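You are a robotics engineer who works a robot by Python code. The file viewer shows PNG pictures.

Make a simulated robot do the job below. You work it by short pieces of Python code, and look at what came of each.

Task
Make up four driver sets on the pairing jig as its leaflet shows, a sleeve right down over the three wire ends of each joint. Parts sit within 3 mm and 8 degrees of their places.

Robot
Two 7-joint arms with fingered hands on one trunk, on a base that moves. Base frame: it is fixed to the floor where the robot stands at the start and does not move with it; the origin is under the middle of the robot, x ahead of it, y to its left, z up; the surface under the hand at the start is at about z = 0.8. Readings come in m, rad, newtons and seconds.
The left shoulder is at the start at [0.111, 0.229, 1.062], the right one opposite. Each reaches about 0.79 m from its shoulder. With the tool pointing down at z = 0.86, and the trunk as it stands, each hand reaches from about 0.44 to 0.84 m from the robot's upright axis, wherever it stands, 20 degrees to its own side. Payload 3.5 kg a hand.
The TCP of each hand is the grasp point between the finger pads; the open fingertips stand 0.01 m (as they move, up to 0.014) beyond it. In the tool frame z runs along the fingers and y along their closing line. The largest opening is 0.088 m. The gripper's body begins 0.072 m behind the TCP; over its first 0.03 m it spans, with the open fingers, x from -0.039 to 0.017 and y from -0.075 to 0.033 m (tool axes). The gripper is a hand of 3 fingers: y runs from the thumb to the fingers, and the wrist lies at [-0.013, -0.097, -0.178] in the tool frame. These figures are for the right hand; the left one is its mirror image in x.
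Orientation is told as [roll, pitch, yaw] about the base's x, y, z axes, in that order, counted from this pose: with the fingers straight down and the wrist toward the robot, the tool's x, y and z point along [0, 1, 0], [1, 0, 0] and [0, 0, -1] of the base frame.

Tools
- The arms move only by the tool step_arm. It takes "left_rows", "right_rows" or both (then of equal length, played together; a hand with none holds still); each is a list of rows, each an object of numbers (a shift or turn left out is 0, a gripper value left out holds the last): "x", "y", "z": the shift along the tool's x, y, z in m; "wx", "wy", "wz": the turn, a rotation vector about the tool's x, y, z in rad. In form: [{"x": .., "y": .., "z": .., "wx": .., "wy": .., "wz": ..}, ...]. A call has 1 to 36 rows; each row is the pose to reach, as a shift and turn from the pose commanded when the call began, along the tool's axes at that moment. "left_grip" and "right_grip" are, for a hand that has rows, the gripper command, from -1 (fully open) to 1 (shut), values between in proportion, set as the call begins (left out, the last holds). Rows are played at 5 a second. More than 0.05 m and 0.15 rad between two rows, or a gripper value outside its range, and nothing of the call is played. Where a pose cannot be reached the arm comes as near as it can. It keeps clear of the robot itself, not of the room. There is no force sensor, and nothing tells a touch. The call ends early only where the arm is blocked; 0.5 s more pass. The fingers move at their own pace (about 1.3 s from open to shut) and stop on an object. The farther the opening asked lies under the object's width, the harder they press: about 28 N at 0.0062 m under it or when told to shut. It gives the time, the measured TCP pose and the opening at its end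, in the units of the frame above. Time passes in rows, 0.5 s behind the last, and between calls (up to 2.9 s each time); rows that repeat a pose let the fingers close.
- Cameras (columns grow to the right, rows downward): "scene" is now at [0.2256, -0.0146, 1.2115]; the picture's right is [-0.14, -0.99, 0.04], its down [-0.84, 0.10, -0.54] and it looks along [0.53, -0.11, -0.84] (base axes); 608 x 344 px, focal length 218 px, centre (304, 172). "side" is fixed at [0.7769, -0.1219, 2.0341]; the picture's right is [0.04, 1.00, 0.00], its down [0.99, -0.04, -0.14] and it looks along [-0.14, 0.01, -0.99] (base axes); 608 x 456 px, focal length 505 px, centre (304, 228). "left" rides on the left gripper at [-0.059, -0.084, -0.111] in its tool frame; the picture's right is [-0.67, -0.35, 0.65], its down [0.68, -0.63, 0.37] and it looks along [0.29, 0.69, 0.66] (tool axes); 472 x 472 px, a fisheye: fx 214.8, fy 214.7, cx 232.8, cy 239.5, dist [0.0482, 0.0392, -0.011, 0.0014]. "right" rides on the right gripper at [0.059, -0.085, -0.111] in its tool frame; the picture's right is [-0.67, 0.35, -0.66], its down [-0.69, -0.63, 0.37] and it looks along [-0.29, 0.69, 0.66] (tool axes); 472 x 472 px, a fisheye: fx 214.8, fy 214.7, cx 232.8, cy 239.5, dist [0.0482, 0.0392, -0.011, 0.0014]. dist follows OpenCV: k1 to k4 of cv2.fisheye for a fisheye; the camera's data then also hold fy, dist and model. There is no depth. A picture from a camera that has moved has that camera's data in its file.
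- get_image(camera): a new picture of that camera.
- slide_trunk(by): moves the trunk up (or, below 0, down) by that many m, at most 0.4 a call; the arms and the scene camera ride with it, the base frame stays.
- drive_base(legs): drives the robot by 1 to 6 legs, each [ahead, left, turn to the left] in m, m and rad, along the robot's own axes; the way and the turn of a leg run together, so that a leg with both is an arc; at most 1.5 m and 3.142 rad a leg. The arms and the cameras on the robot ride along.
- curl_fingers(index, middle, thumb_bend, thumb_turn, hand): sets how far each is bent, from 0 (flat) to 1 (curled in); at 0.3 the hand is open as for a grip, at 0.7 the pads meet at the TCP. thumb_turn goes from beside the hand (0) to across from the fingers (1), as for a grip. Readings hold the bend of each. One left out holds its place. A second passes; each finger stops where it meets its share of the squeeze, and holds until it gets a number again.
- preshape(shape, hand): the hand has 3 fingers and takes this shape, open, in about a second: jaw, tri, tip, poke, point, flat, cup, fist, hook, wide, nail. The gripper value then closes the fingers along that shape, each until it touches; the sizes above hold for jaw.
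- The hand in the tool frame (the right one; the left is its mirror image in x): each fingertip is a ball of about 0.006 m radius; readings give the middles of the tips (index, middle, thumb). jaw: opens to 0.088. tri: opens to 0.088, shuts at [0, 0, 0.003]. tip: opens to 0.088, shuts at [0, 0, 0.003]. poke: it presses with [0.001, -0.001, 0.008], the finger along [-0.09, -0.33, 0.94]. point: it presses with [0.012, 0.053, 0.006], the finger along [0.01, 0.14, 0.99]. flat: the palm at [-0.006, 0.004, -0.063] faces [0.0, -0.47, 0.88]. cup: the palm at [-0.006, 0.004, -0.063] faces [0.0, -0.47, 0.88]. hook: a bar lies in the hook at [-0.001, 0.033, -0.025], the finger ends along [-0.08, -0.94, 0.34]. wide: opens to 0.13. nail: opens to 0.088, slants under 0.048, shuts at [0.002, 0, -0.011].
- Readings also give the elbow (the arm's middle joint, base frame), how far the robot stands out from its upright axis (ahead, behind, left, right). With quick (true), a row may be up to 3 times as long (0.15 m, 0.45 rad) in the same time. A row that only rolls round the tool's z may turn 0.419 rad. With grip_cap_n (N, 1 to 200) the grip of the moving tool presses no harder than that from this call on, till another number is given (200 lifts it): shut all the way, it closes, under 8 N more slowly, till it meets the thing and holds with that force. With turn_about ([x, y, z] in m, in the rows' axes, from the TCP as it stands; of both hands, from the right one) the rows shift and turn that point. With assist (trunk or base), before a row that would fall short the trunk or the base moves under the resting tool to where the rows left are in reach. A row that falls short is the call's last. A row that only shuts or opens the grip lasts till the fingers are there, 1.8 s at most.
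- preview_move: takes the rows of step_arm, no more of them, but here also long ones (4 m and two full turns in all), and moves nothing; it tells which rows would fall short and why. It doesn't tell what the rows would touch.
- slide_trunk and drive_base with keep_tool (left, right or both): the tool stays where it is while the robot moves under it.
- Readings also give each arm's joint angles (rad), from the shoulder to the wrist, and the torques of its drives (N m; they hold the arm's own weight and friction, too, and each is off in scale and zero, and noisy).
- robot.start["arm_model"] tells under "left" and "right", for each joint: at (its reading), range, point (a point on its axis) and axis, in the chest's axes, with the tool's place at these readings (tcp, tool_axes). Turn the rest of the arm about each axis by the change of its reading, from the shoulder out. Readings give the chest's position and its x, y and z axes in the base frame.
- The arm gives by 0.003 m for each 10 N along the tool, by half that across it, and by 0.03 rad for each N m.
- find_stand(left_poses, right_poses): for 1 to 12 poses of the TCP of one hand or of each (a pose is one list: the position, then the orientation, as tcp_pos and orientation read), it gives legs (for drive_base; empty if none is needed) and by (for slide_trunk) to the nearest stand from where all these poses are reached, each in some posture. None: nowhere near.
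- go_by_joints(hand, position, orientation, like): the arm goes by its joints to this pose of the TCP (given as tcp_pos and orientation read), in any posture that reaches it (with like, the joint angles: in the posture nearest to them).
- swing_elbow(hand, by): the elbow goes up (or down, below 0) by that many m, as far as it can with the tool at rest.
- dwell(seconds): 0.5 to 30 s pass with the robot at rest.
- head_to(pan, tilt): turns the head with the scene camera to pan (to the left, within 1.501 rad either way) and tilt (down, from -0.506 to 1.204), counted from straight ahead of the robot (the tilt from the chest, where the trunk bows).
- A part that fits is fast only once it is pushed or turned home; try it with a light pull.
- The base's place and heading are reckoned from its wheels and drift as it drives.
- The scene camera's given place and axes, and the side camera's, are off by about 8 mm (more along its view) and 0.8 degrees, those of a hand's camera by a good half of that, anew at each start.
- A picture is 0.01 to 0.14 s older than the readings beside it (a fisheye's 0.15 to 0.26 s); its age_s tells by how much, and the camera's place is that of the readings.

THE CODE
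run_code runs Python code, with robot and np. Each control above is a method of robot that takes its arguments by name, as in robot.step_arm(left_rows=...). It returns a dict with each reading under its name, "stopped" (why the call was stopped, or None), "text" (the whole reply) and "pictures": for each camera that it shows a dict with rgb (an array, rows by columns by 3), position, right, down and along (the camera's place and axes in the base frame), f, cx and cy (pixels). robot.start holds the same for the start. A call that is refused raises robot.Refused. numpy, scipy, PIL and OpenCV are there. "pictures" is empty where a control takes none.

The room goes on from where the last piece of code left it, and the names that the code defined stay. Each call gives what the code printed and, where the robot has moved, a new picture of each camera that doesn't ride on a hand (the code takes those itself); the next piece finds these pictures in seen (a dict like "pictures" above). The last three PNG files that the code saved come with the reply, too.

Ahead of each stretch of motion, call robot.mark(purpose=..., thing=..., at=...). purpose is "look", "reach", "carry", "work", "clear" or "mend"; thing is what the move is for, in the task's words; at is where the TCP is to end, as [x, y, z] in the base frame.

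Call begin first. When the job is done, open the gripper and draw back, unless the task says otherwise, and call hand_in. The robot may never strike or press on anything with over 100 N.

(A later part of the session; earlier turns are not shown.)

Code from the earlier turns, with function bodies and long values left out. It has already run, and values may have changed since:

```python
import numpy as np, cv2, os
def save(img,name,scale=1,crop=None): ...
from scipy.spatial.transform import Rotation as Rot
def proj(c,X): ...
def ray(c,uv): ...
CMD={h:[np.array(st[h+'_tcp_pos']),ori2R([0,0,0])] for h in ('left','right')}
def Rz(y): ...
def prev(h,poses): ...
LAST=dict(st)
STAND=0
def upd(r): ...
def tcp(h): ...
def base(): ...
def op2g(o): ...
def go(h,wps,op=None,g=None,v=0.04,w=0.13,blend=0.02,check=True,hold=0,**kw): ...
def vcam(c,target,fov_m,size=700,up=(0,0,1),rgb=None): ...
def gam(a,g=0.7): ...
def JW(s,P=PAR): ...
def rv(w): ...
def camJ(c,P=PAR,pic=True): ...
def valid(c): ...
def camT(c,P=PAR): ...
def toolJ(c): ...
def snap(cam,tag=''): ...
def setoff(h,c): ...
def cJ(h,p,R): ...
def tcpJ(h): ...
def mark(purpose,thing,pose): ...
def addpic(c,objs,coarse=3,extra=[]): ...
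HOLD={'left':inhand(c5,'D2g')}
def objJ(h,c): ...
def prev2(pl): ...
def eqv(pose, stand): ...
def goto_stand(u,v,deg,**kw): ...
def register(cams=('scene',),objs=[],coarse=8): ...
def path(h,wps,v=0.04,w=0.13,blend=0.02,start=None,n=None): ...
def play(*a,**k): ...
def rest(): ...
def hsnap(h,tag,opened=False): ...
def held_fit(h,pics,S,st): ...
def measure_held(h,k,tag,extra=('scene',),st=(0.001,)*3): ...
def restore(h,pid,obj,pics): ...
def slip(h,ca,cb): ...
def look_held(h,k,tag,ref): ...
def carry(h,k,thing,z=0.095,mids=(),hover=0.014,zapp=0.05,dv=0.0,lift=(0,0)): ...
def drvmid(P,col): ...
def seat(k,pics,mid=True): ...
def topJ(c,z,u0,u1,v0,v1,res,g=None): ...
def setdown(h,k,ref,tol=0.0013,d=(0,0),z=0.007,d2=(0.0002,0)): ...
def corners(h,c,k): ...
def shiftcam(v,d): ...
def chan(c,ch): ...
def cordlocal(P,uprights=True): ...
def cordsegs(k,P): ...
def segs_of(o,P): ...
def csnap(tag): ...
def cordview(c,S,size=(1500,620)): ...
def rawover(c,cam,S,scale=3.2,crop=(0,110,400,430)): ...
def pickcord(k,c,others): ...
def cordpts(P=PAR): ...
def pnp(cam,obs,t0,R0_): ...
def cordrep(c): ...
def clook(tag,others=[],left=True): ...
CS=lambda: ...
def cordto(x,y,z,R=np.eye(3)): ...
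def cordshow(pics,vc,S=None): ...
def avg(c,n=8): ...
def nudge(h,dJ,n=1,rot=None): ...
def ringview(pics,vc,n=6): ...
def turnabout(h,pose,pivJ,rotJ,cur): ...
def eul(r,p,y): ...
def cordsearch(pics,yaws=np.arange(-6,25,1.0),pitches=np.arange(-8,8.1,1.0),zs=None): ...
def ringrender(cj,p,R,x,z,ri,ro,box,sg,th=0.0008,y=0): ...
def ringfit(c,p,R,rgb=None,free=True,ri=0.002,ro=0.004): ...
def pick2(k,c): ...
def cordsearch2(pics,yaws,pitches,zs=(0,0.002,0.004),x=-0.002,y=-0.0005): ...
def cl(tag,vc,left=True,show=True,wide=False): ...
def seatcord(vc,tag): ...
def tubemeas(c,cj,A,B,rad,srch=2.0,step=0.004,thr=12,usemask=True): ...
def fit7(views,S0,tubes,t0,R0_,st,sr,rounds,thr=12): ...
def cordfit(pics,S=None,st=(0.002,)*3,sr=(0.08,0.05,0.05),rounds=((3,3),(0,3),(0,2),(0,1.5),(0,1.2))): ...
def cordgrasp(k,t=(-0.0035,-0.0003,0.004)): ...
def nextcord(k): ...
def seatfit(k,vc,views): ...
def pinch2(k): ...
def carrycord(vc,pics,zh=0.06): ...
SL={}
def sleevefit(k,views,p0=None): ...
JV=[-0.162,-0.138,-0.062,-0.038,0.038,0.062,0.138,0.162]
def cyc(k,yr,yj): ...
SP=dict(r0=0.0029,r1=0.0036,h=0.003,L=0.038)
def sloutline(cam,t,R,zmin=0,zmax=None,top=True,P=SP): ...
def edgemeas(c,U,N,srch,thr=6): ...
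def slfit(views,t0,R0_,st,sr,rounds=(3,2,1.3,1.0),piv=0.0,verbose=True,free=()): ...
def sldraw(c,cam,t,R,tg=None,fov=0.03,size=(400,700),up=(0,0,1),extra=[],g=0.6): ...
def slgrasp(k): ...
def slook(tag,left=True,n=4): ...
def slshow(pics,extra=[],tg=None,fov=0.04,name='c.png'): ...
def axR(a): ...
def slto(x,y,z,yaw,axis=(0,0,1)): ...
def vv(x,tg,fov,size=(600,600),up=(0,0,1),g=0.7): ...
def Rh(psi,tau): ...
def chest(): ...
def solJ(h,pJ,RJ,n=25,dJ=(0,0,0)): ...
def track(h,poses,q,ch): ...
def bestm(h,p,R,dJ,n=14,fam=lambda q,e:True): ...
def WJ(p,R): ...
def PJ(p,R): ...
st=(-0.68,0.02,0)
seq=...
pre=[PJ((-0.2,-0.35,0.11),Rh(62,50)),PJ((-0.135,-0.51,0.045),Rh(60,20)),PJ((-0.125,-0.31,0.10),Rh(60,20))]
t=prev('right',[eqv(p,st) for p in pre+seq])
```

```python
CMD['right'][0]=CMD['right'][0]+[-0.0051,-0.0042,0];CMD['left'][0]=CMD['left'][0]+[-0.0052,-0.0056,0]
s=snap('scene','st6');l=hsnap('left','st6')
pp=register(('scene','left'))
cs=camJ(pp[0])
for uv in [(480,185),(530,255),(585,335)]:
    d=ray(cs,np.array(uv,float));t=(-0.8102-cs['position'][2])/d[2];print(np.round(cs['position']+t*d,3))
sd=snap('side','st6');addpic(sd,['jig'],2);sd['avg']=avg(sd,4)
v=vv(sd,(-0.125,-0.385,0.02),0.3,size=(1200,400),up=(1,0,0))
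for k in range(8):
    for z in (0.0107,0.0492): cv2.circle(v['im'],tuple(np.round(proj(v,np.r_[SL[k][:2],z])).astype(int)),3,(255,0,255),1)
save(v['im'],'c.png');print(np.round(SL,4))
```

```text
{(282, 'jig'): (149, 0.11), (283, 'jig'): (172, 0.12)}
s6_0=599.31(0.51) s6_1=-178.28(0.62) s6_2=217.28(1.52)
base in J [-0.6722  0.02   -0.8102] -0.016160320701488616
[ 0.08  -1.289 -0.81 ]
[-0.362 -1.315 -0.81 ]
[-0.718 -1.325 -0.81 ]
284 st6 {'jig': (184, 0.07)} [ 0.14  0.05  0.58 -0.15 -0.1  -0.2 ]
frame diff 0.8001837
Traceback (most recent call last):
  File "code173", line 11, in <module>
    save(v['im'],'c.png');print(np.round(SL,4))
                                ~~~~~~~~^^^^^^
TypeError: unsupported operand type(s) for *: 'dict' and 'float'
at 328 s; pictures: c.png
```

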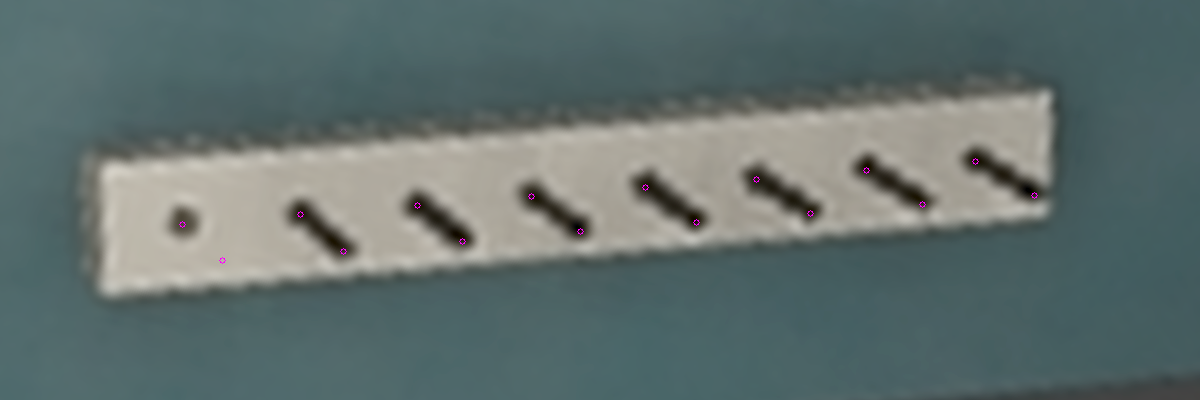

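```python
TAU=20;PSR=60;PSJ=50
G0=np.array([-0.002,-0.0003,0.0034]);ZG=0.0372
def slg(k,back=0,upz=0,psi=None,P=None):
    psi=PSR if psi is None else psi;R=Rh(psi,TAU);P=SL[k] if P is None else P
    return np.r_[P[:2],ZG+upz]-R@G0-back*np.array([np.cos(np.radians(psi)),np.sin(np.radians(psi)),0]),R
H=cJ('right',*slg(7,0.022,0.006))
WR=[cJ('right',(-0.205,-0.33,0.11),Rh(62,52)),cJ('right',(-0.165,-0.50,0.07),Rh(60,24)),H]
pr=path('right',WR,v=0.04,w=0.13,blend=0.04)
pl=path('left',[cJ('left',(-0.075,0.16,0.088),Rz(np.radians(-80))),cJ('left',(-0.02,0.25,0.06),Rz(np.radians(-70)))],n=len(pr),blend=0.03)
print(len(pr),prev2({'right':pr,'left':pl}))
for p,R in pr: 
    Rj,tj=JW(STAND);pj=Rj.T@(p-tj);RJ=Rj.T@R;print(np.round(pj*1000),np.round(RJ[:,2],2),np.round((pj+RJ@[-0.013,-0.097,-0.178])*1000))
```

```text
17 every row is in reach
left fingertips at the last pose, as now bent (base frame): [[0.532, 0.041, 0.867], [0.543, 0.05, 0.867], [0.513, 0.079, 0.868]]
right fingertips at the last pose, as now bent (base frame): [[0.577, -0.704, 0.86], [0.578, -0.708, 0.847], [0.575, -0.705, 0.855]]
[-226. -104.  108.] [ 0.16  0.19 -0.97] [-323. -205.  255.]
[-224. -128.  108.] [ 0.16  0.24 -0.96] [-327. -227.  252.]
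[-222. -151.  108.] [ 0.16  0.28 -0.95] [-331. -249.  249.]
[-220. -175.  108.] [ 0.16  0.33 -0.93] [-334. -270.  247.]
[-217. -199.  109.] [ 0.17  0.37 -0.91] [-338. -290.  245.]
[-215. -223.  109.] [ 0.18  0.41 -0.9 ] [-340. -309.  243.]
[-213. -246.  109.] [ 0.2   0.45 -0.87] [-343. -328.  242.]
[-211. -270.  109.] [ 0.22  0.48 -0.85] [-345. -346.  242.]
[-208. -294.  110.] [ 0.24  0.51 -0.83] [-346. -364.  241.]
[-206. -318.  109.] [ 0.27  0.53 -0.8 ] [-347. -382.  241.]
[-200. -349.  105.] [ 0.31  0.58 -0.75] [-346. -414.  231.]
[-192. -385.   97.] [ 0.35  0.64 -0.68] [-344. -461.  208.]
[-183. -423.   88.] [ 0.39  0.7  -0.6 ] [-341. -507.  184.]
[-174. -460.   79.] [ 0.43  0.75 -0.51] [-338. -551.  159.]
[-162. -493.   68.] [ 0.45  0.79 -0.41] [-330. -590.  130.]
[-145. -507.   53.] [ 0.47  0.81 -0.36] [-314. -607.  106.]
[-137. -511.   46.] [ 0.47  0.81 -0.34] [-307. -612.   95.]
at 330 s; pictures: scene, side
```

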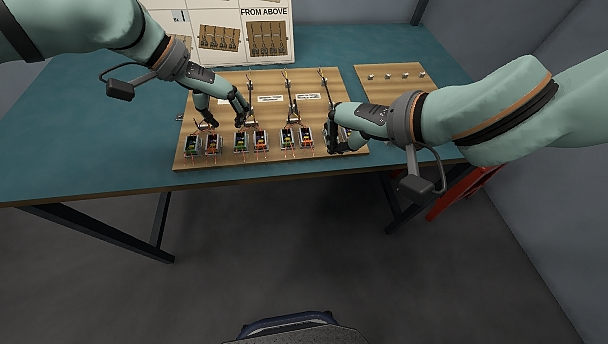

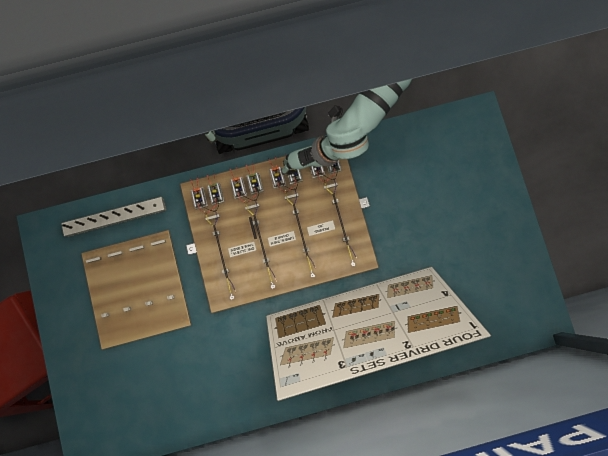

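```python
mark('reach','sleeve at the far end of the rack',H)
r=play({'right':pr,'left':pl},{'right':op2g(0.02)})
def rlook(tag,n=3):
    rest();c=snap('right',tag);c['avg']=np.mean([c['rgb'].astype(np.float32)]+[robot.get_image(camera='right')['pictures']['right']['rgb'].astype(np.float32) for i in range(n-1)],0);return c
c=rlook('r7 hover');print(LAST['right_joint angles'],LAST['right_elbow'],LAST['right_fingertips'])
save(np.clip(c['avg'],0,255).astype(np.uint8),'b.png')
cj=camJ(c);v=vv(c,np.r_[SL[7][:2],0.03],0.09,size=(900,900),g=0.6)
for k in (5,6,7):
    for z in (0.0107,0.0492): cv2.circle(v['im'],tuple(np.round(proj(v,np.r_[SL[k][:2],z])).astype(int)),3,(255,0,255),1)
save(v['im'],'c.png');print(toolJ(c)[0],slg(7,0.022,0.006)[0])
```

```text
right t 334.6 tcp [ 0.577  -0.7085  0.8582] ori [ 1.224  0.006 -0.304] err mm [ 1.2 -1.3  1.7] rot mrad [4. 5. 2.] open 0.0195
left t 334.6 tcp [0.5256 0.0616 0.8711] ori [-0.007  0.005 -1.   ] err mm [-0.3  0.1  0.9] rot mrad [0. 9. 4.] open 0.0294
[0.119, 1.065, 0.476, 1.384, 2.328, -0.979, 0.518] [0.1479, -0.7786, 0.8822] [[0.0045, 0.0159, 0.0027], [-0.0085, 0.0161, 0.0024], [0.0001, -0.0173, 0.0022]]
[-0.1364 -0.5132  0.0481] [-0.137  -0.5114  0.0462]
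at 335 s; pictures: scene, side, b.png, c.png
```

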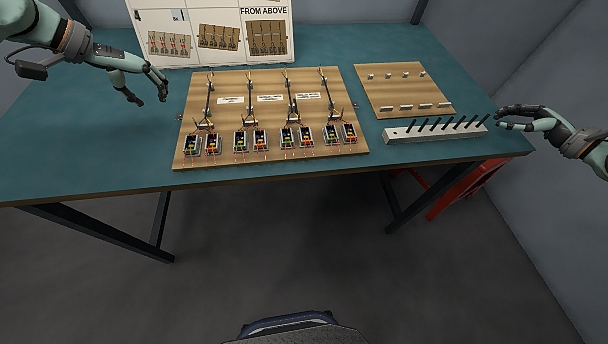

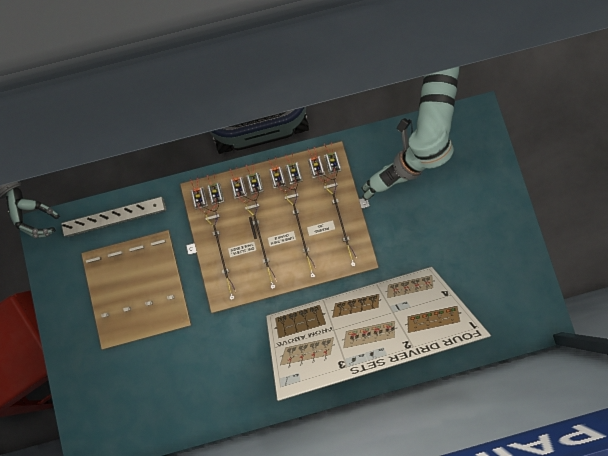

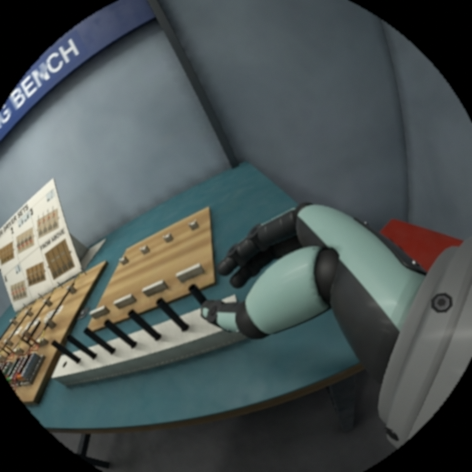

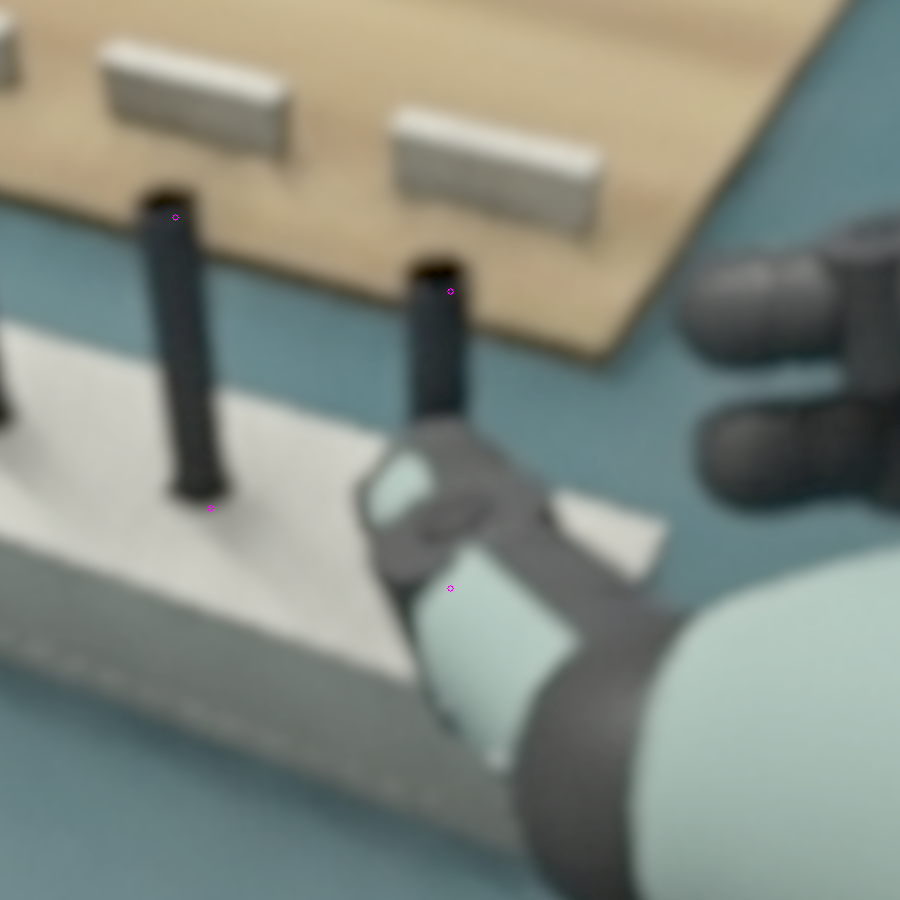

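```python
def hmask(c):
    m=valid(c).copy();poly=np.array([(197,312),(203,300),(217,295),(225,290),(214,272),(222,252),(245,234),(300,200),(345,208),(420,252),(472,235),(472,472),(378,440),(378,345),(330,318),(290,335),(250,343),(213,332)],np.int32)
    cv2.fillPoly(m,[poly],0);c['_valid']=m
ZT=0.0492
def rackfit(c,ks,show=True,tgt=None):
    cam=camJ(c);tgt=ks[0] if tgt is None else tgt
    X=[];Nn=[];K=[];UU=[]
    for k in ks:
        x,u,n,kd=sloutline(cam,np.r_[SL[k][:2],ZT-SP['L']],np.eye(3),zmin=0.023);X.append(x);Nn.append(n);K+=[k]*len(x)
    X=np.vstack(X);N=np.vstack(Nn);K=np.array(K);pv=np.r_[SL[tgt][:2],0.04]
    oth=[k for k in ks]
    x=np.zeros(7+2*len(oth));sg=np.r_[[0.003]*3,[0.004]*3,0.25,[0.00035]*(2*len(oth))]
    def W(x):
        D=np.zeros((len(X),3))
        for i,k in enumerate(oth): D[K==k,:2]=x[7+2*i:9+2*i]
        return (X+D-pv)@rv(x[3:6]).T+pv+x[:3]
    for srch in (3.5,2.5,1.5,1.0):
        ok,Um,st_=edgemeas(c,proj(cam,W(x)),N,srch)
        rr=lambda x:(((proj(cam,W(x))-Um)*N).sum(1)+x[6])[ok]
        for it in range(4):
            r=rr(x);Jm=np.array([(rr(x+1e-6*e)-r)/1e-6 for e in np.eye(len(x))]).T
            sc=max(0.2,1.2*np.median(np.abs(r)));w=np.minimum(1,st_[ok]/20)/(1+(r/sc/1.5)**2)/0.3**2*0.5
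            H=Jm.T@(Jm*w[:,None])+np.diag(1/sg**2);x=x-np.linalg.solve(H,Jm.T@(w*r)+x/sg**2)
    i=oth.index(tgt);P=pv+x[:3]+np.r_[x[7+2*i:9+2*i],0]
    print('rackfit n',ok.sum(),len(ok),'med',round(np.median(np.abs(r)),2),'shift',np.round((P-pv)*1000,2),'rot',np.round(x[3:6]*1000,1),'bias',round(x[6],2),'sig',np.round(np.sqrt(np.diag(np.linalg.inv(H))[:3])*1000,2))
    if show:
        v=vv(c,np.r_[SL[tgt][:2]+[0,0.03],0.03],0.16,size=(1200,700),g=0.6)
        for u,o in zip(proj(v,W(x)),ok): cv2.circle(v['im'],tuple(np.round(u).astype(int)),1,(255,0,255) if o else (0,0,255),-1)
        save(v['im'],'c.png')
    return P-pv
hmask(c);d=rackfit(c,[7,6,5,4,3])
```

```text
rackfit n 159 175 med 0.09 shift [1.35 1.87 0.42] rot [-1.4  0.9  0.9] bias -0.01 sig [0.72 0.58 0.56]
at 335 s; pictures: c.png
```

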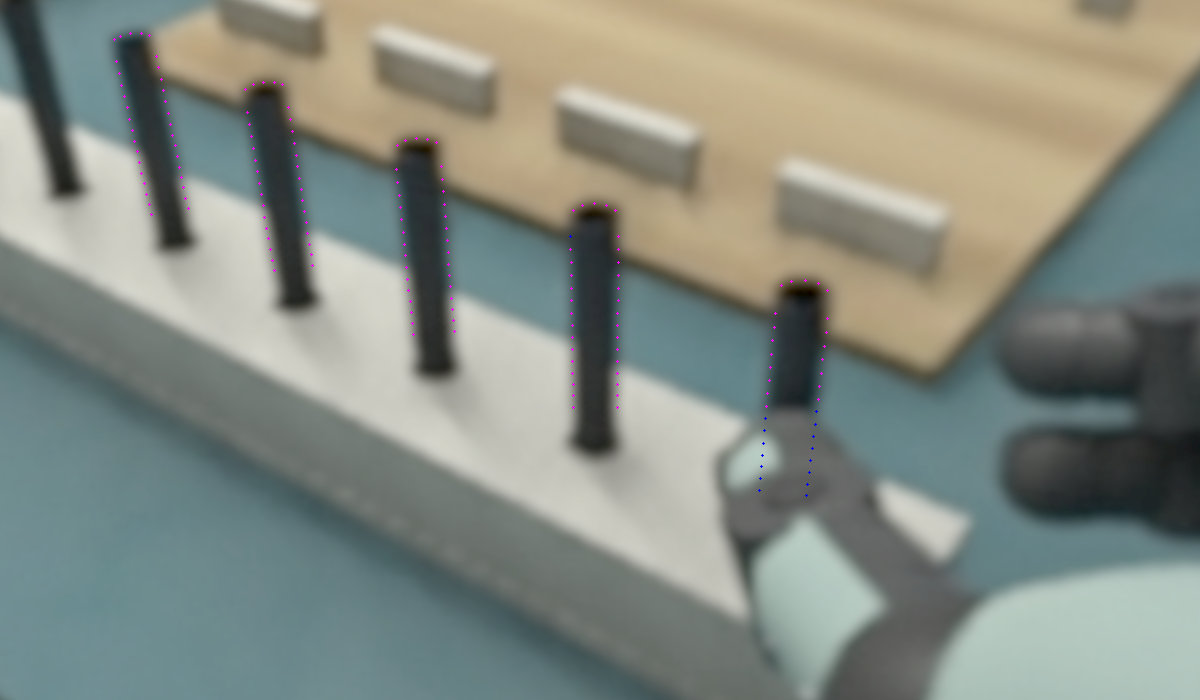

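```python
setoff('right',c)
p,R=slg(7);G=cJ('right',p+d,R);mark('reach','sleeve',G)
go('right',[G],v=0.012)
c=rlook('r7 at');hmask(c);d=rackfit(c,[7,6,5,4,3])
tp,tR=toolJ(c);top=np.r_[SL[7][:2],ZT]+d;a=tR.T@[0,0,1.0];t=tR.T@(top-tp)
print('top in tool',np.round(t*1000,1),'axis',np.round(a,3),'at pinch',np.round((t-a*(t[0]+0.002)/a[0])*1000,1),LAST['right_fingertips'])
```

```text
offset mm [-1.   1.7 -1.8] mrad [-4.  -4.  -1.8]
right t 336.2 tcp [ 0.5834 -0.6816  0.8491] ori [ 1.219 -0.002 -0.305] err mm [1.1 0.8 0. ] rot mrad [1. 3. 3.] open 0.0195
rackfit n 141 175 med 0.08 shift [ 0.44  3.06 -0.16] rot [-1.   0.9  0.6] bias 0.06 sig [0.64 0.46 0.51]
top in tool [ 9.2 -1.  -2.4] axis [ 0.939  0.003 -0.344] at pinch [-2.  -1.   1.7] [[0.0045, 0.0159, 0.0027], [-0.0085, 0.0161, 0.0024], [0.0001, -0.0173, 0.0022]]
at 337 s; pictures: scene, side, c.png
```

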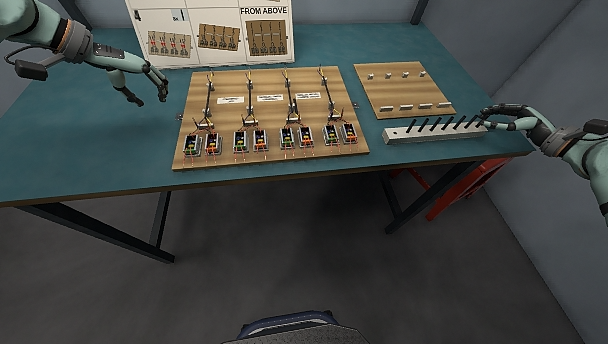

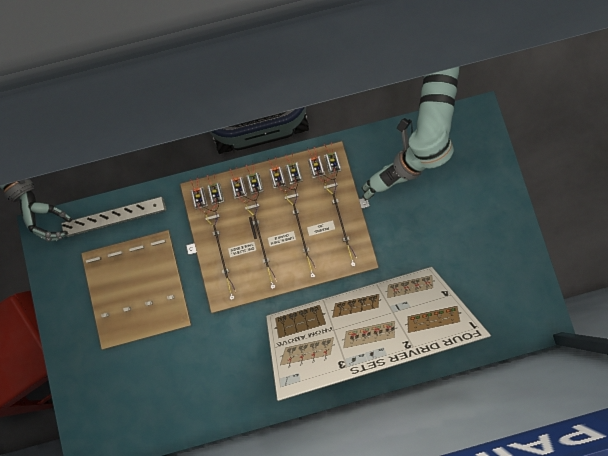

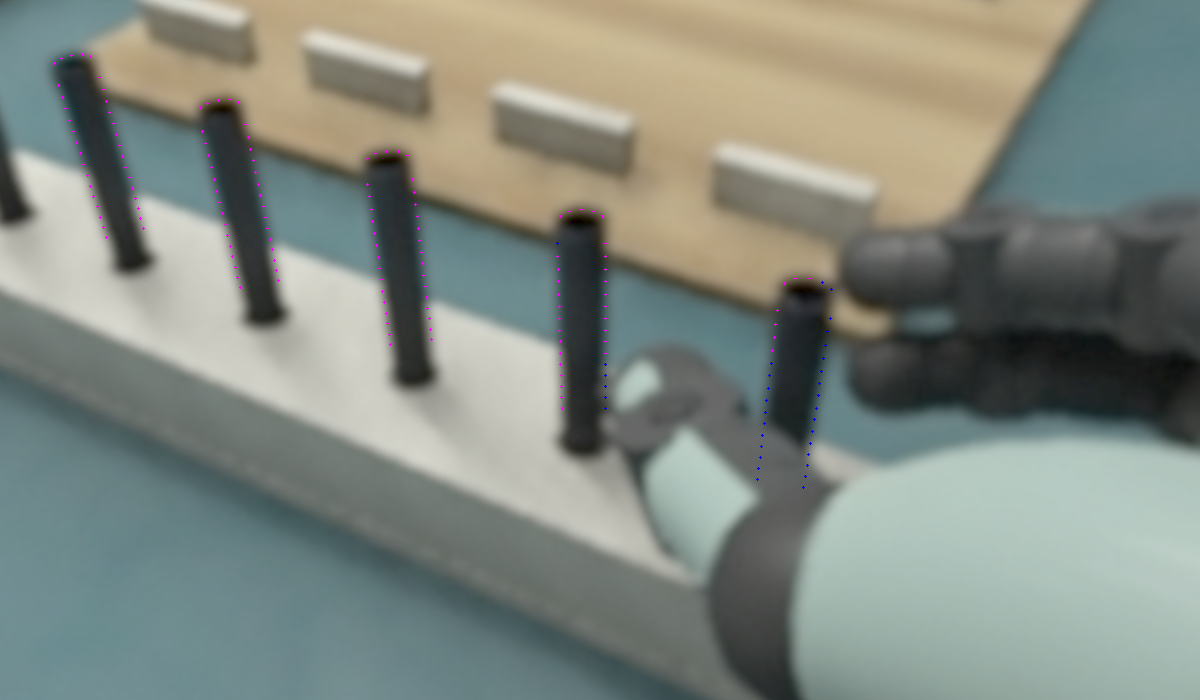

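```python
G=nudge('right',tR@np.array([0,-0.0004,-0.0011]))
play({'right':[G,G,G]},{'right':op2g(0.003)},grip_cap_n=4);print(LAST['right_fingertips'])
for i in range(3):
    upd(robot.dwell(seconds=0.5));print(LAST['right_fingertips'],LAST['right_opening'])
c=rlook('r7 shut');hmask(c);d=rackfit(c,[7,6,5,4,3])
v=vcam(camT(c),[-0.015,0,0.005],0.09,800,up=(1,0,0),rgb=c['avg']);save(gam(np.clip(v['rgb'],0,255).astype(np.uint8),0.55),'b.png')
tp,tR=toolJ(c);top=np.r_[SL[7][:2],ZT]+d;a=tR.T@[0,0,1.0];t=tR.T@(top-tp)
print('top in tool',np.round(t*1000,1),'axis',np.round(a,3),'at pinch',np.round((t-a*(t[0]+0.002)/a[0])*1000,1),LAST['right_fingertips'])
```

```text
right t 337.8 tcp [ 0.5826 -0.6828  0.8494] ori [ 1.219 -0.002 -0.305] err mm [ 1.   0.5 -0. ] rot mrad [1. 3. 3.] open 0.0059
[[0.0055, 0.0085, 0.0033], [-0.0093, 0.0086, 0.003], [0.0003, -0.0073, 0.002]]
[[0.0047, 0.0073, 0.002], [-0.0093, 0.0086, 0.003], [-0.0005, -0.0079, 0.0028]] 0.0032
[[0.0046, 0.0084, 0.0025], [-0.0099, 0.0087, 0.0033], [-0.0005, -0.0079, 0.0028]] 0.0038
[[0.0056, 0.0065, 0.0032], [-0.0099, 0.0087, 0.0033], [0.0, -0.0066, 0.0023]] 0.0045
rackfit n 137 175 med 0.08 shift [ 1.51  2.37 -0.42] rot [-1.2  0.9  0.3] bias 0.06 sig [0.69 0.53 0.57]
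top in tool [ 9.3  0.1 -1.6] axis [ 0.939  0.003 -0.344] at pinch [-2.   0.1  2.6] [[0.0056, 0.0065, 0.0032], [-0.0099, 0.0087, 0.0033], [0.0001, -0.0084, 0.0034]]
at 340 s; pictures: scene, side, c.png, b.png
```

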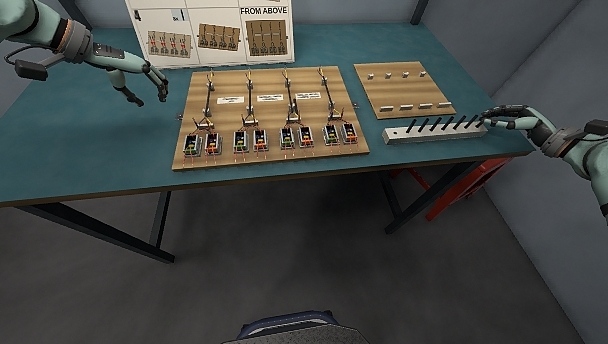

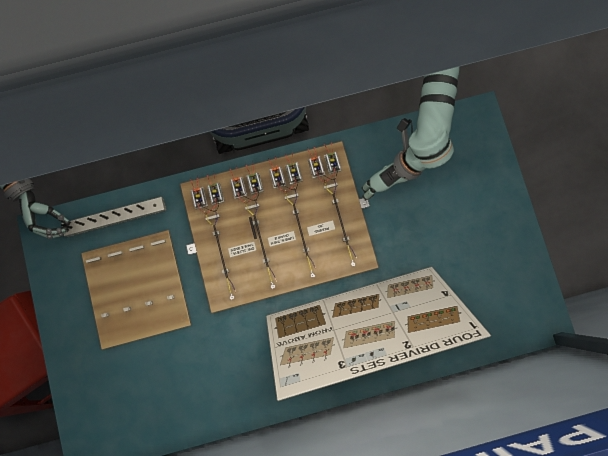

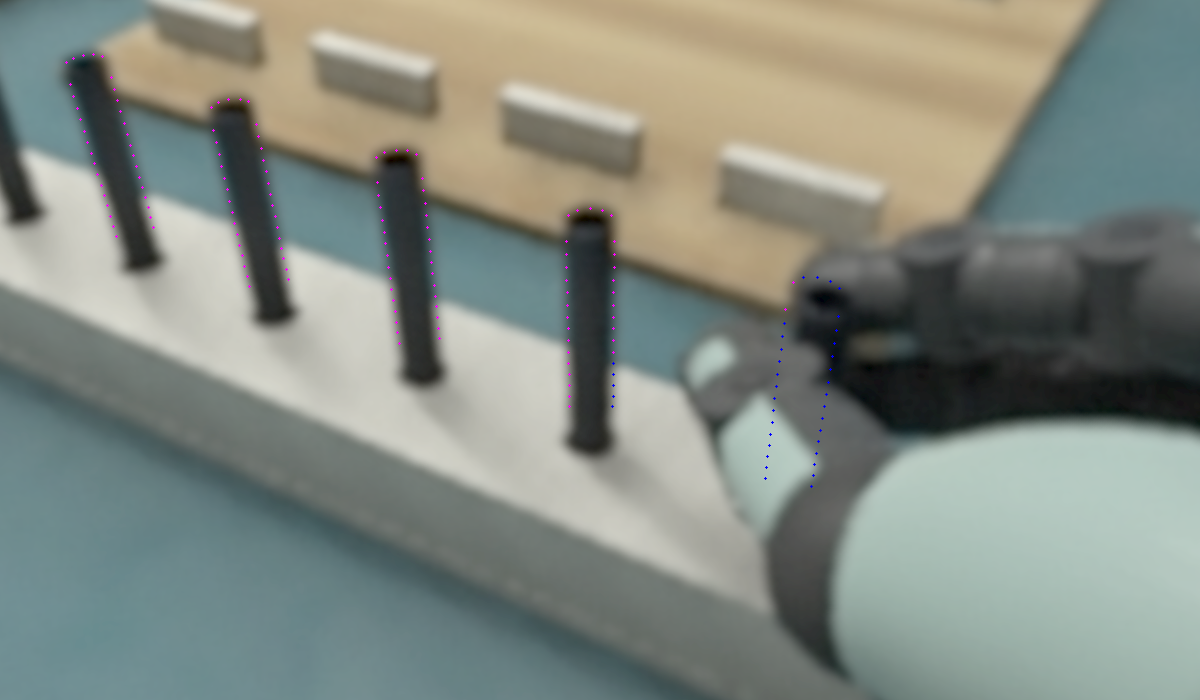

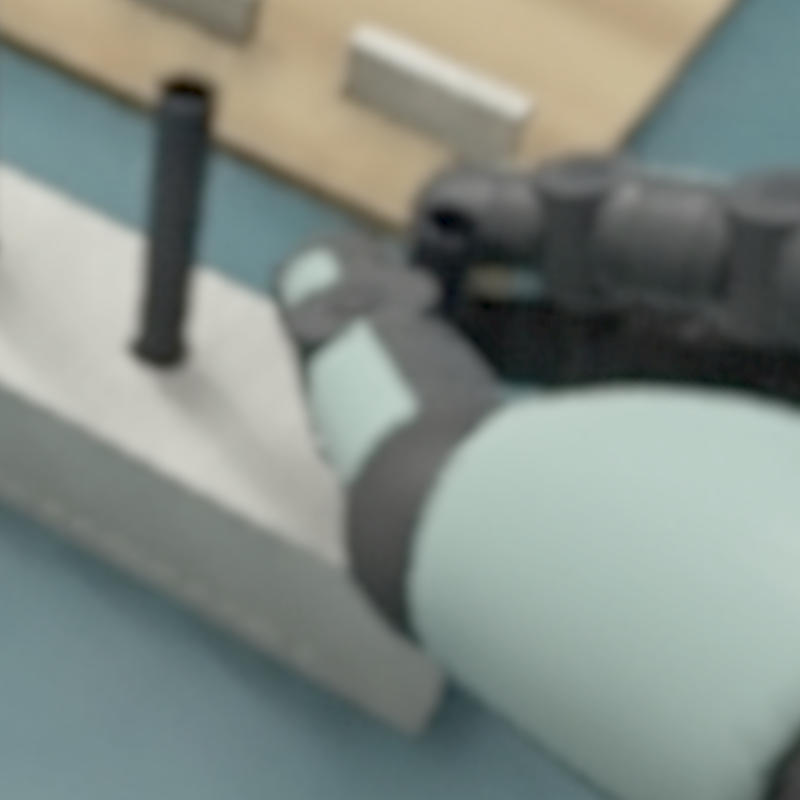

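```python
ims=[]
def topview(c,fov=0.03,size=400,g=0.45):
    v=vcam(camT(c),[0.005,0,0.0],fov,size,up=(1,0,0),rgb=c['avg']);im=np.ascontiguousarray(gam(np.clip(v['rgb']*1.5,0,255).astype(np.uint8),0.7))
    for x in range(0,size,50): cv2.circle(im,(x,size//2),1,(255,255,0),-1);cv2.circle(im,(size//2,x),1,(255,255,0),-1)
    return im
ims.append(topview(c))
for i in range(2):
    upd(robot.dwell(seconds=1.0));c=rlook('r7 shut',6);ims.append(topview(c));print(LAST['t'],LAST['right_fingertips'],LAST['right_opening'],LAST['right_bend'])
save(np.hstack(ims),'c.png')
```

```text
340.8 [[0.0056, 0.0065, 0.0032], [-0.0099, 0.0085, 0.0031], [0.0001, -0.0084, 0.0034]] 0.004 [0.7, 0.68, 0.69, 1.0]
341.8 [[0.0056, 0.0065, 0.0032], [-0.0099, 0.0085, 0.0031], [0.0001, -0.0084, 0.0034]] 0.004 [0.7, 0.68, 0.69, 1.0]
at 342 s; pictures: scene, side, c.png
```

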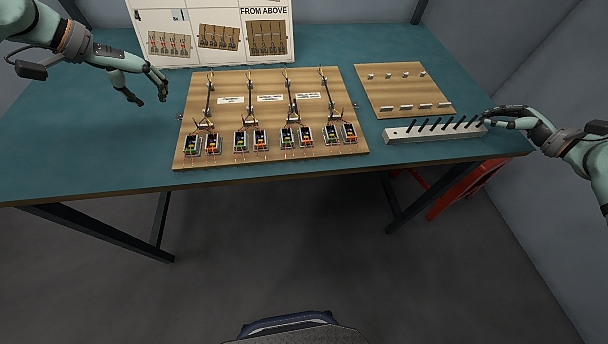

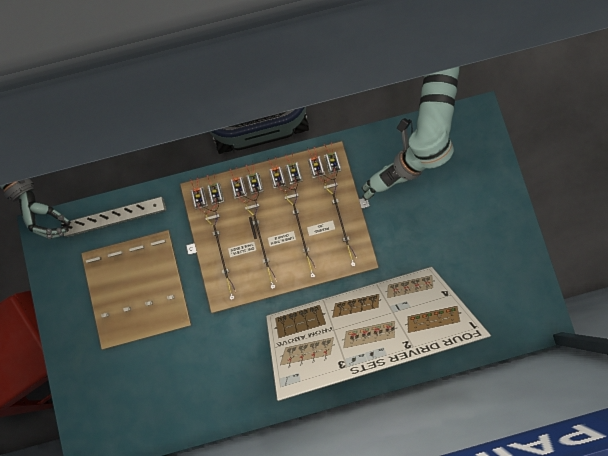

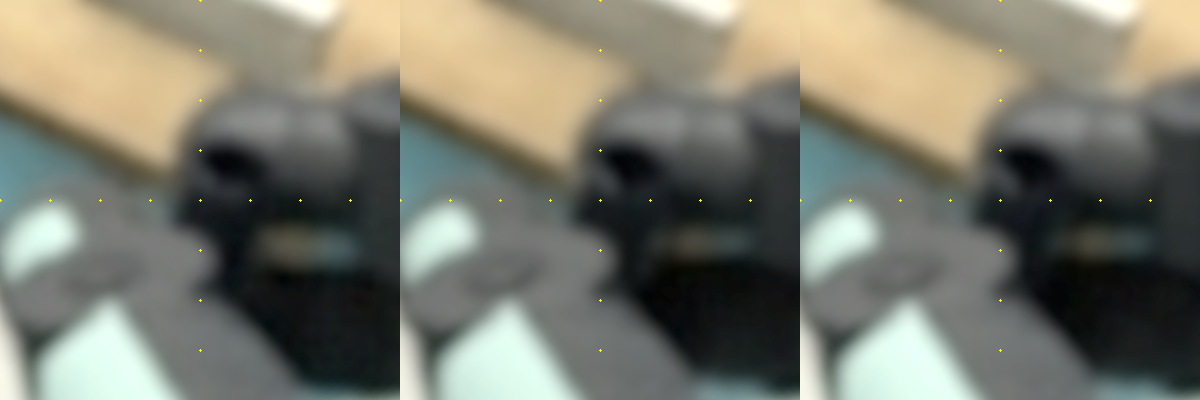

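```python
a=np.array([np.cos(np.radians(TAU)),0,-np.sin(np.radians(TAU))])
HOLD['right']=(np.array([0.009,0,-0.003])-a*0.055,axR(a))
mark('carry','sleeve to joint 1',slto(-0.0702,JV[7],0.056,0) if False else cJ('right',(-0.07,0.162,0.1),Rh(PSJ,TAU)))
go('right',[nudge('right',(0,0,0.034))],v=0.012)
c=rlook('r7 lifted',5);print(LAST['right_fingertips'],LAST['right_opening'])
s=snap('scene','r7 lifted');addpic(s,['jig'],2);s['avg']=avg(s,4)
def hview(c,fov=0.09,size=800):
    v=vcam(camT(c),[-0.02,0,0.008],fov,size,up=(1,0,0),rgb=c['avg']);im=np.ascontiguousarray(gam(np.clip(v['rgb'],0,255).astype(np.uint8),0.55))
    for u in proj(v,sloutline(camT(c),*HOLD['right'])[0]): cv2.circle(im,tuple(np.round(u).astype(int)),1,(255,0,255),-1)
    return im
p,R=objJ('right',c)
save(np.hstack([hview(c),sldraw(s,camJ(s),p,R,tg=p+[0,0,0.025],fov=0.06,size=(500,800))]),'c.png')
```

```text
right t 343.0 tcp [ 0.5836 -0.6836  0.8818] ori [ 1.216 -0.003 -0.305] err mm [ 2.  -0.3 -1.6] rot mrad [-2.  3.  3.] open 0.003
[[0.0048, 0.0077, 0.0029], [-0.0086, 0.0062, 0.0028], [-0.0004, -0.0078, 0.0025]] 0.0025
291 r7 lifted {'jig': (178, 0.08)} [ 0.13 -0.06  0.22 -0.59  0.72 -0.43]
frame diff 0.7949036
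at 344 s; pictures: scene, side, c.png
```

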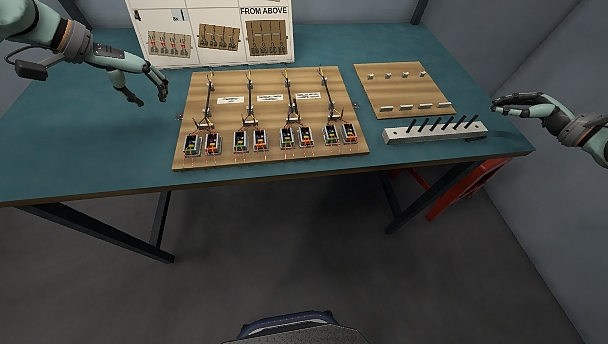

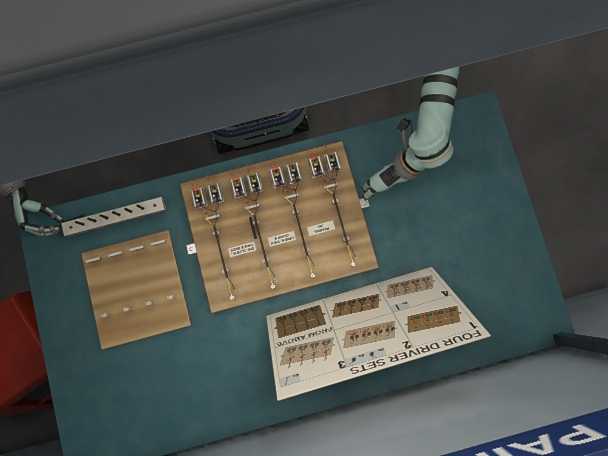

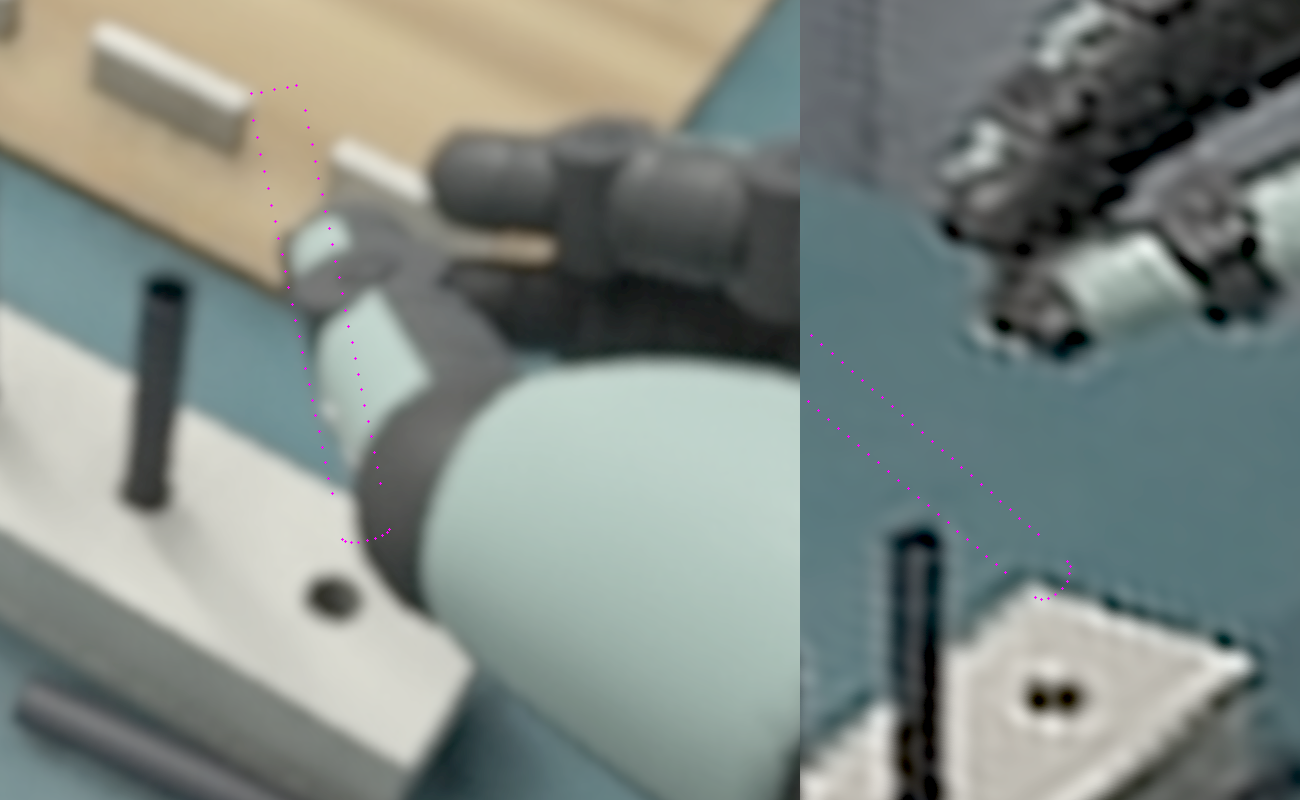

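```python
c0=c;upd(robot.dwell(seconds=0.5))
c=rlook('fallen2',5);s=snap('scene','fallen2');addpic(s,['jig'],2);s['avg']=avg(s,4);sd=snap('side','fallen2');addpic(sd,['jig'],2);sd['avg']=avg(sd,4)
hmask(c);d=rackfit(c,[6,5,4,3,2],show=False)
tg=(-0.15,-0.47,-0.008)
V2=[vv(c0,tg,0.12),vv(c,tg,0.12),vv(s,tg,0.12),vv(sd,tg,0.12,up=(1,0,0))]
save(np.vstack([np.hstack([V2[0]['im'],V2[1]['im']]),np.hstack([V2[2]['im'],V2[3]['im']])]),'c.png')
```

```text
293 fallen2 {'jig': (178, 0.08)} [ 0.11 -0.08  0.18 -0.57  0.68 -0.47]
frame diff 0.7973101
294 fallen2 {'jig': (201, 0.06)} [ 0.13  0.07  0.56 -0.17 -0.12 -0.23]
frame diff 0.7984969
rackfit n 165 175 med 0.08 shift [0.77 2.03 0.12] rot [-0.4  0.4 -0.5] bias -0.04 sig [0.64 0.59 0.66]
at 344 s; pictures: scene, side, c.png
```

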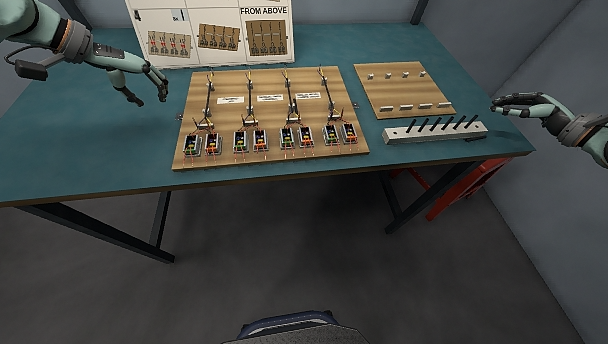

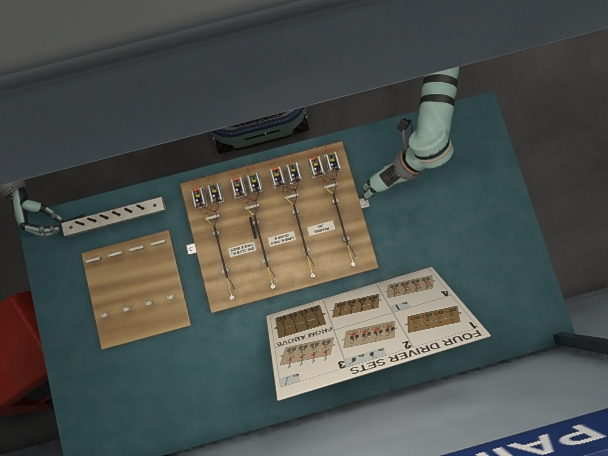

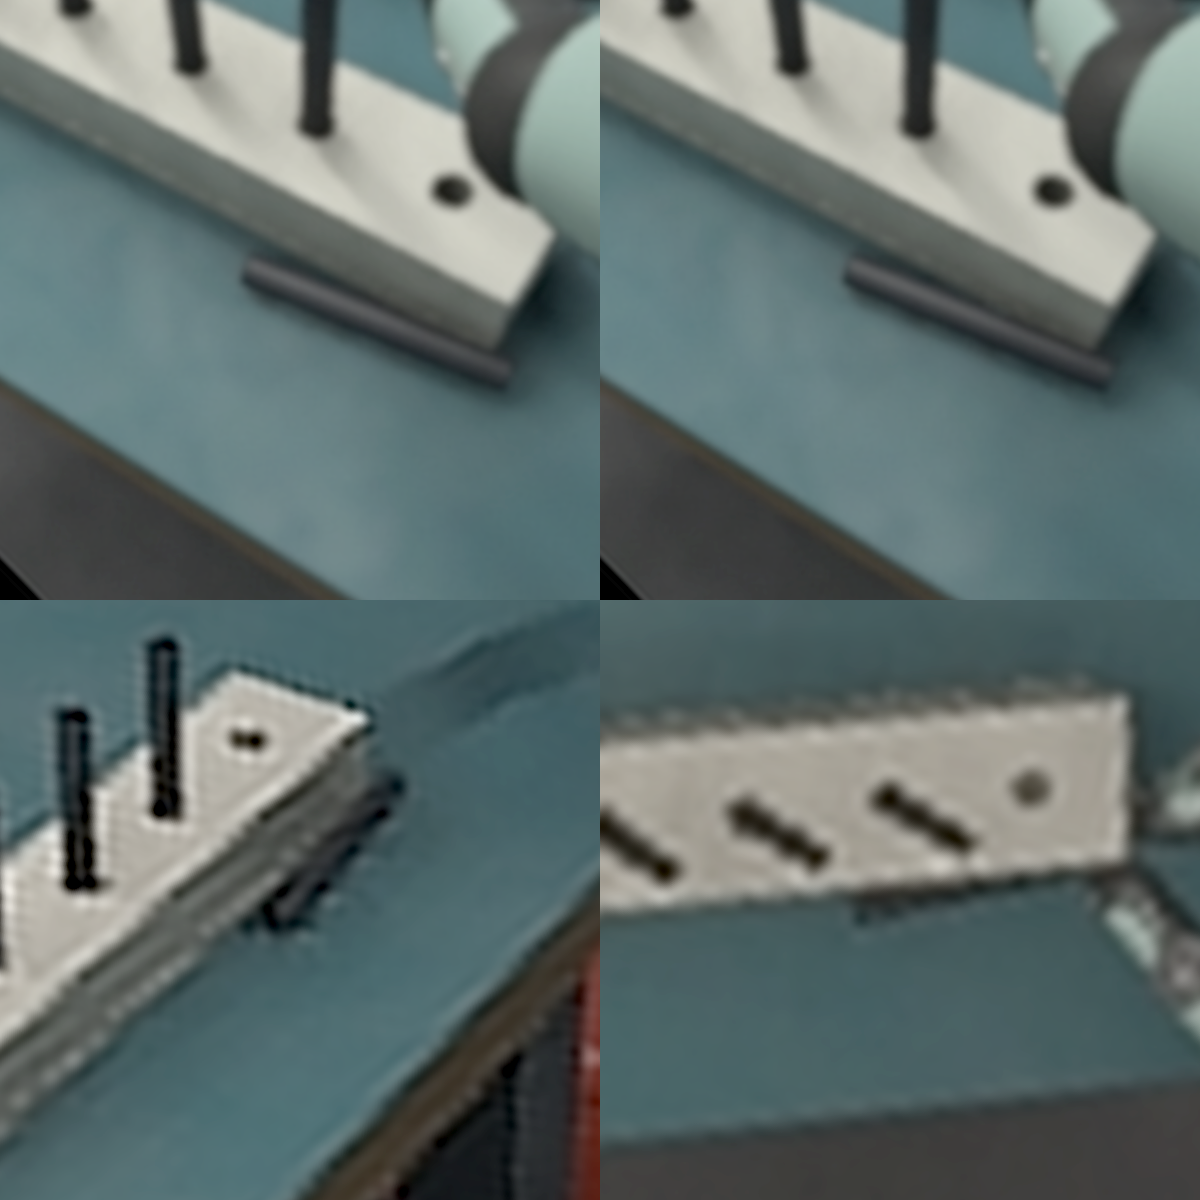

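```python
def axR(a):
    a=np.asarray(a,float)/np.linalg.norm(a);e=np.cross([0,0,1],a);s=np.linalg.norm(e)
    if s<1e-9: return np.eye(3) if a[2]>0 else np.diag([1.,-1,-1])
    return rv(e/s*np.arctan2(s,a[2]))
RHOLE=0.0038
def rackfit(c,ks,holes=(),show=True,tgt=None,srch0=3.5):
    cam=camJ(c);tgt=ks[0] if tgt is None else tgt
    X=[];Nn=[];K=[]
    for k in ks:
        x,u,n,kd=sloutline(cam,np.r_[SL[k][:2],ZT-SP['L']],np.eye(3),zmin=0.023);X.append(x);Nn.append(n);K+=[k]*len(x)
    for k in holes:
        ph=np.linspace(0,2*np.pi,12,endpoint=False);e=np.stack([np.cos(ph),np.sin(ph),0*ph],1);x=SL[k]+RHOLE*e;U=proj(cam,x)
        T=proj(cam,x+1e-4*np.cross([0,0,1],e))-U;n=np.stack([-T[:,1],T[:,0]],1);n/=np.linalg.norm(n,axis=1)[:,None];n*=np.sign(((U-proj(cam,SL[k]))*n).sum(1))[:,None]
        X.append(x);Nn.append(n);K+=[-1]*len(x)
    X=np.vstack(X);N=np.vstack(Nn);K=np.array(K);pv=np.r_[SL[tgt][:2],0.035]
    oth=list(ks);x=np.zeros(8+2*len(oth));sg=np.r_[[0.003]*3,[0.003]*3,0.25,0.6,[0.00035]*(2*len(oth))]
    def W(x):
        D=np.zeros((len(X),3))
        for i,k in enumerate(oth): D[K==k,:2]=x[8+2*i:10+2*i]
        return (X+D-pv)@rv(x[3:6]).T+pv+x[:3]
    c['dark']=125
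    for srch in (srch0,2.5,1.5,1.0):
        ok,Um,st_=edgemeas(c,proj(cam,W(x)),N,srch)
        rr=lambda x:(((proj(cam,W(x))-Um)*N).sum(1)+np.where(K<0,x[7],x[6]))[ok]
        for it in range(4):
            r=rr(x);Jm=np.array([(rr(x+1e-6*e)-r)/1e-6 for e in np.eye(len(x))]).T
            sc=max(0.2,1.2*np.median(np.abs(r)));w=np.minimum(1,st_[ok]/20)/(1+(r/sc/1.5)**2)/0.3**2*0.5
            H=Jm.T@(Jm*w[:,None])+np.diag(1/sg**2);x=x-np.linalg.solve(H,Jm.T@(w*r)+x/sg**2)
    P=pv+x[:3]
    if tgt in oth: i=oth.index(tgt);P=P+np.r_[x[8+2*i:10+2*i],0]
    print('rackfit n',ok.sum(),len(ok),'med',round(np.median(np.abs(r)),2),'shift',np.round((P-pv)*1000,2),'rot',np.round(x[3:6]*1000,1),'bias',np.round(x[6:8],2),'sig',np.round(np.sqrt(np.diag(np.linalg.inv(H))[:3])*1000,2))
    if show:
        v=vv(c,np.r_[SL[tgt][:2]+[0,0.01],0.025],0.14,size=(1200,700),g=0.6)
        for u,o in zip(proj(v,W(x)),ok): cv2.circle(v['im'],tuple(np.round(u).astype(int)),1,(255,0,255) if o else (0,0,255),-1)
        save(v['im'],'c.png')
    del c['dark'];return P-pv
d=rackfit(c,[6,5,4,3,2],[7])
YR=40;TT=np.array([-0.002,0.002,-0.014])
def topg(k,upz=0,yaw=None):
    R=Rz(np.radians(YR if yaw is None else yaw));return np.r_[SL[k][:2],ZT+upz]-R@TT,R
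setoff('right',c)
p,R=topg(6,0.009);H=cJ('right',p+d,R);p2,_=topg(6,0.045)
pr=path('right',[cJ('right',p2+d,R),H],v=0.02,w=0.14,blend=0.008)
print(len(pr),prev('right',pr))
seq=pr[3::3]+[H,cJ('right',p+[0,0,0.06],R),cJ('right',(-0.09,0.1,0.11),R),cJ('right',(-0.07,0.162,0.1),R),cJ('right',(-0.07,0.162,0.05),R),cJ('right',(-0.07,0.162,0.1),R),cJ('right',(-0.07,-0.162,0.1),R),cJ('right',(-0.07,-0.162,0.05),R)]
print(prev('right',seq))
```

```text
rackfit n 165 187 med 0.08 shift [0.79 2.04 0.1 ] rot [-0.2  0.2 -0.3] bias [-0.04  0.  ] sig [0.59 0.57 0.61]
offset mm [-1.4  0.1 -0.2] mrad [-1.6 -2.2 -1. ]
15 every row is in reach
right fingertips at the last pose, as now bent (base frame): [[0.575, -0.643, 0.851], [0.585, -0.653, 0.851], [0.569, -0.659, 0.851]]
every row is in reach
right fingertips at the last pose, as now bent (base frame): [[0.566, -0.342, 0.858], [0.577, -0.352, 0.858], [0.56, -0.358, 0.858]]
at 344 s; pictures: scene, side, c.png
```

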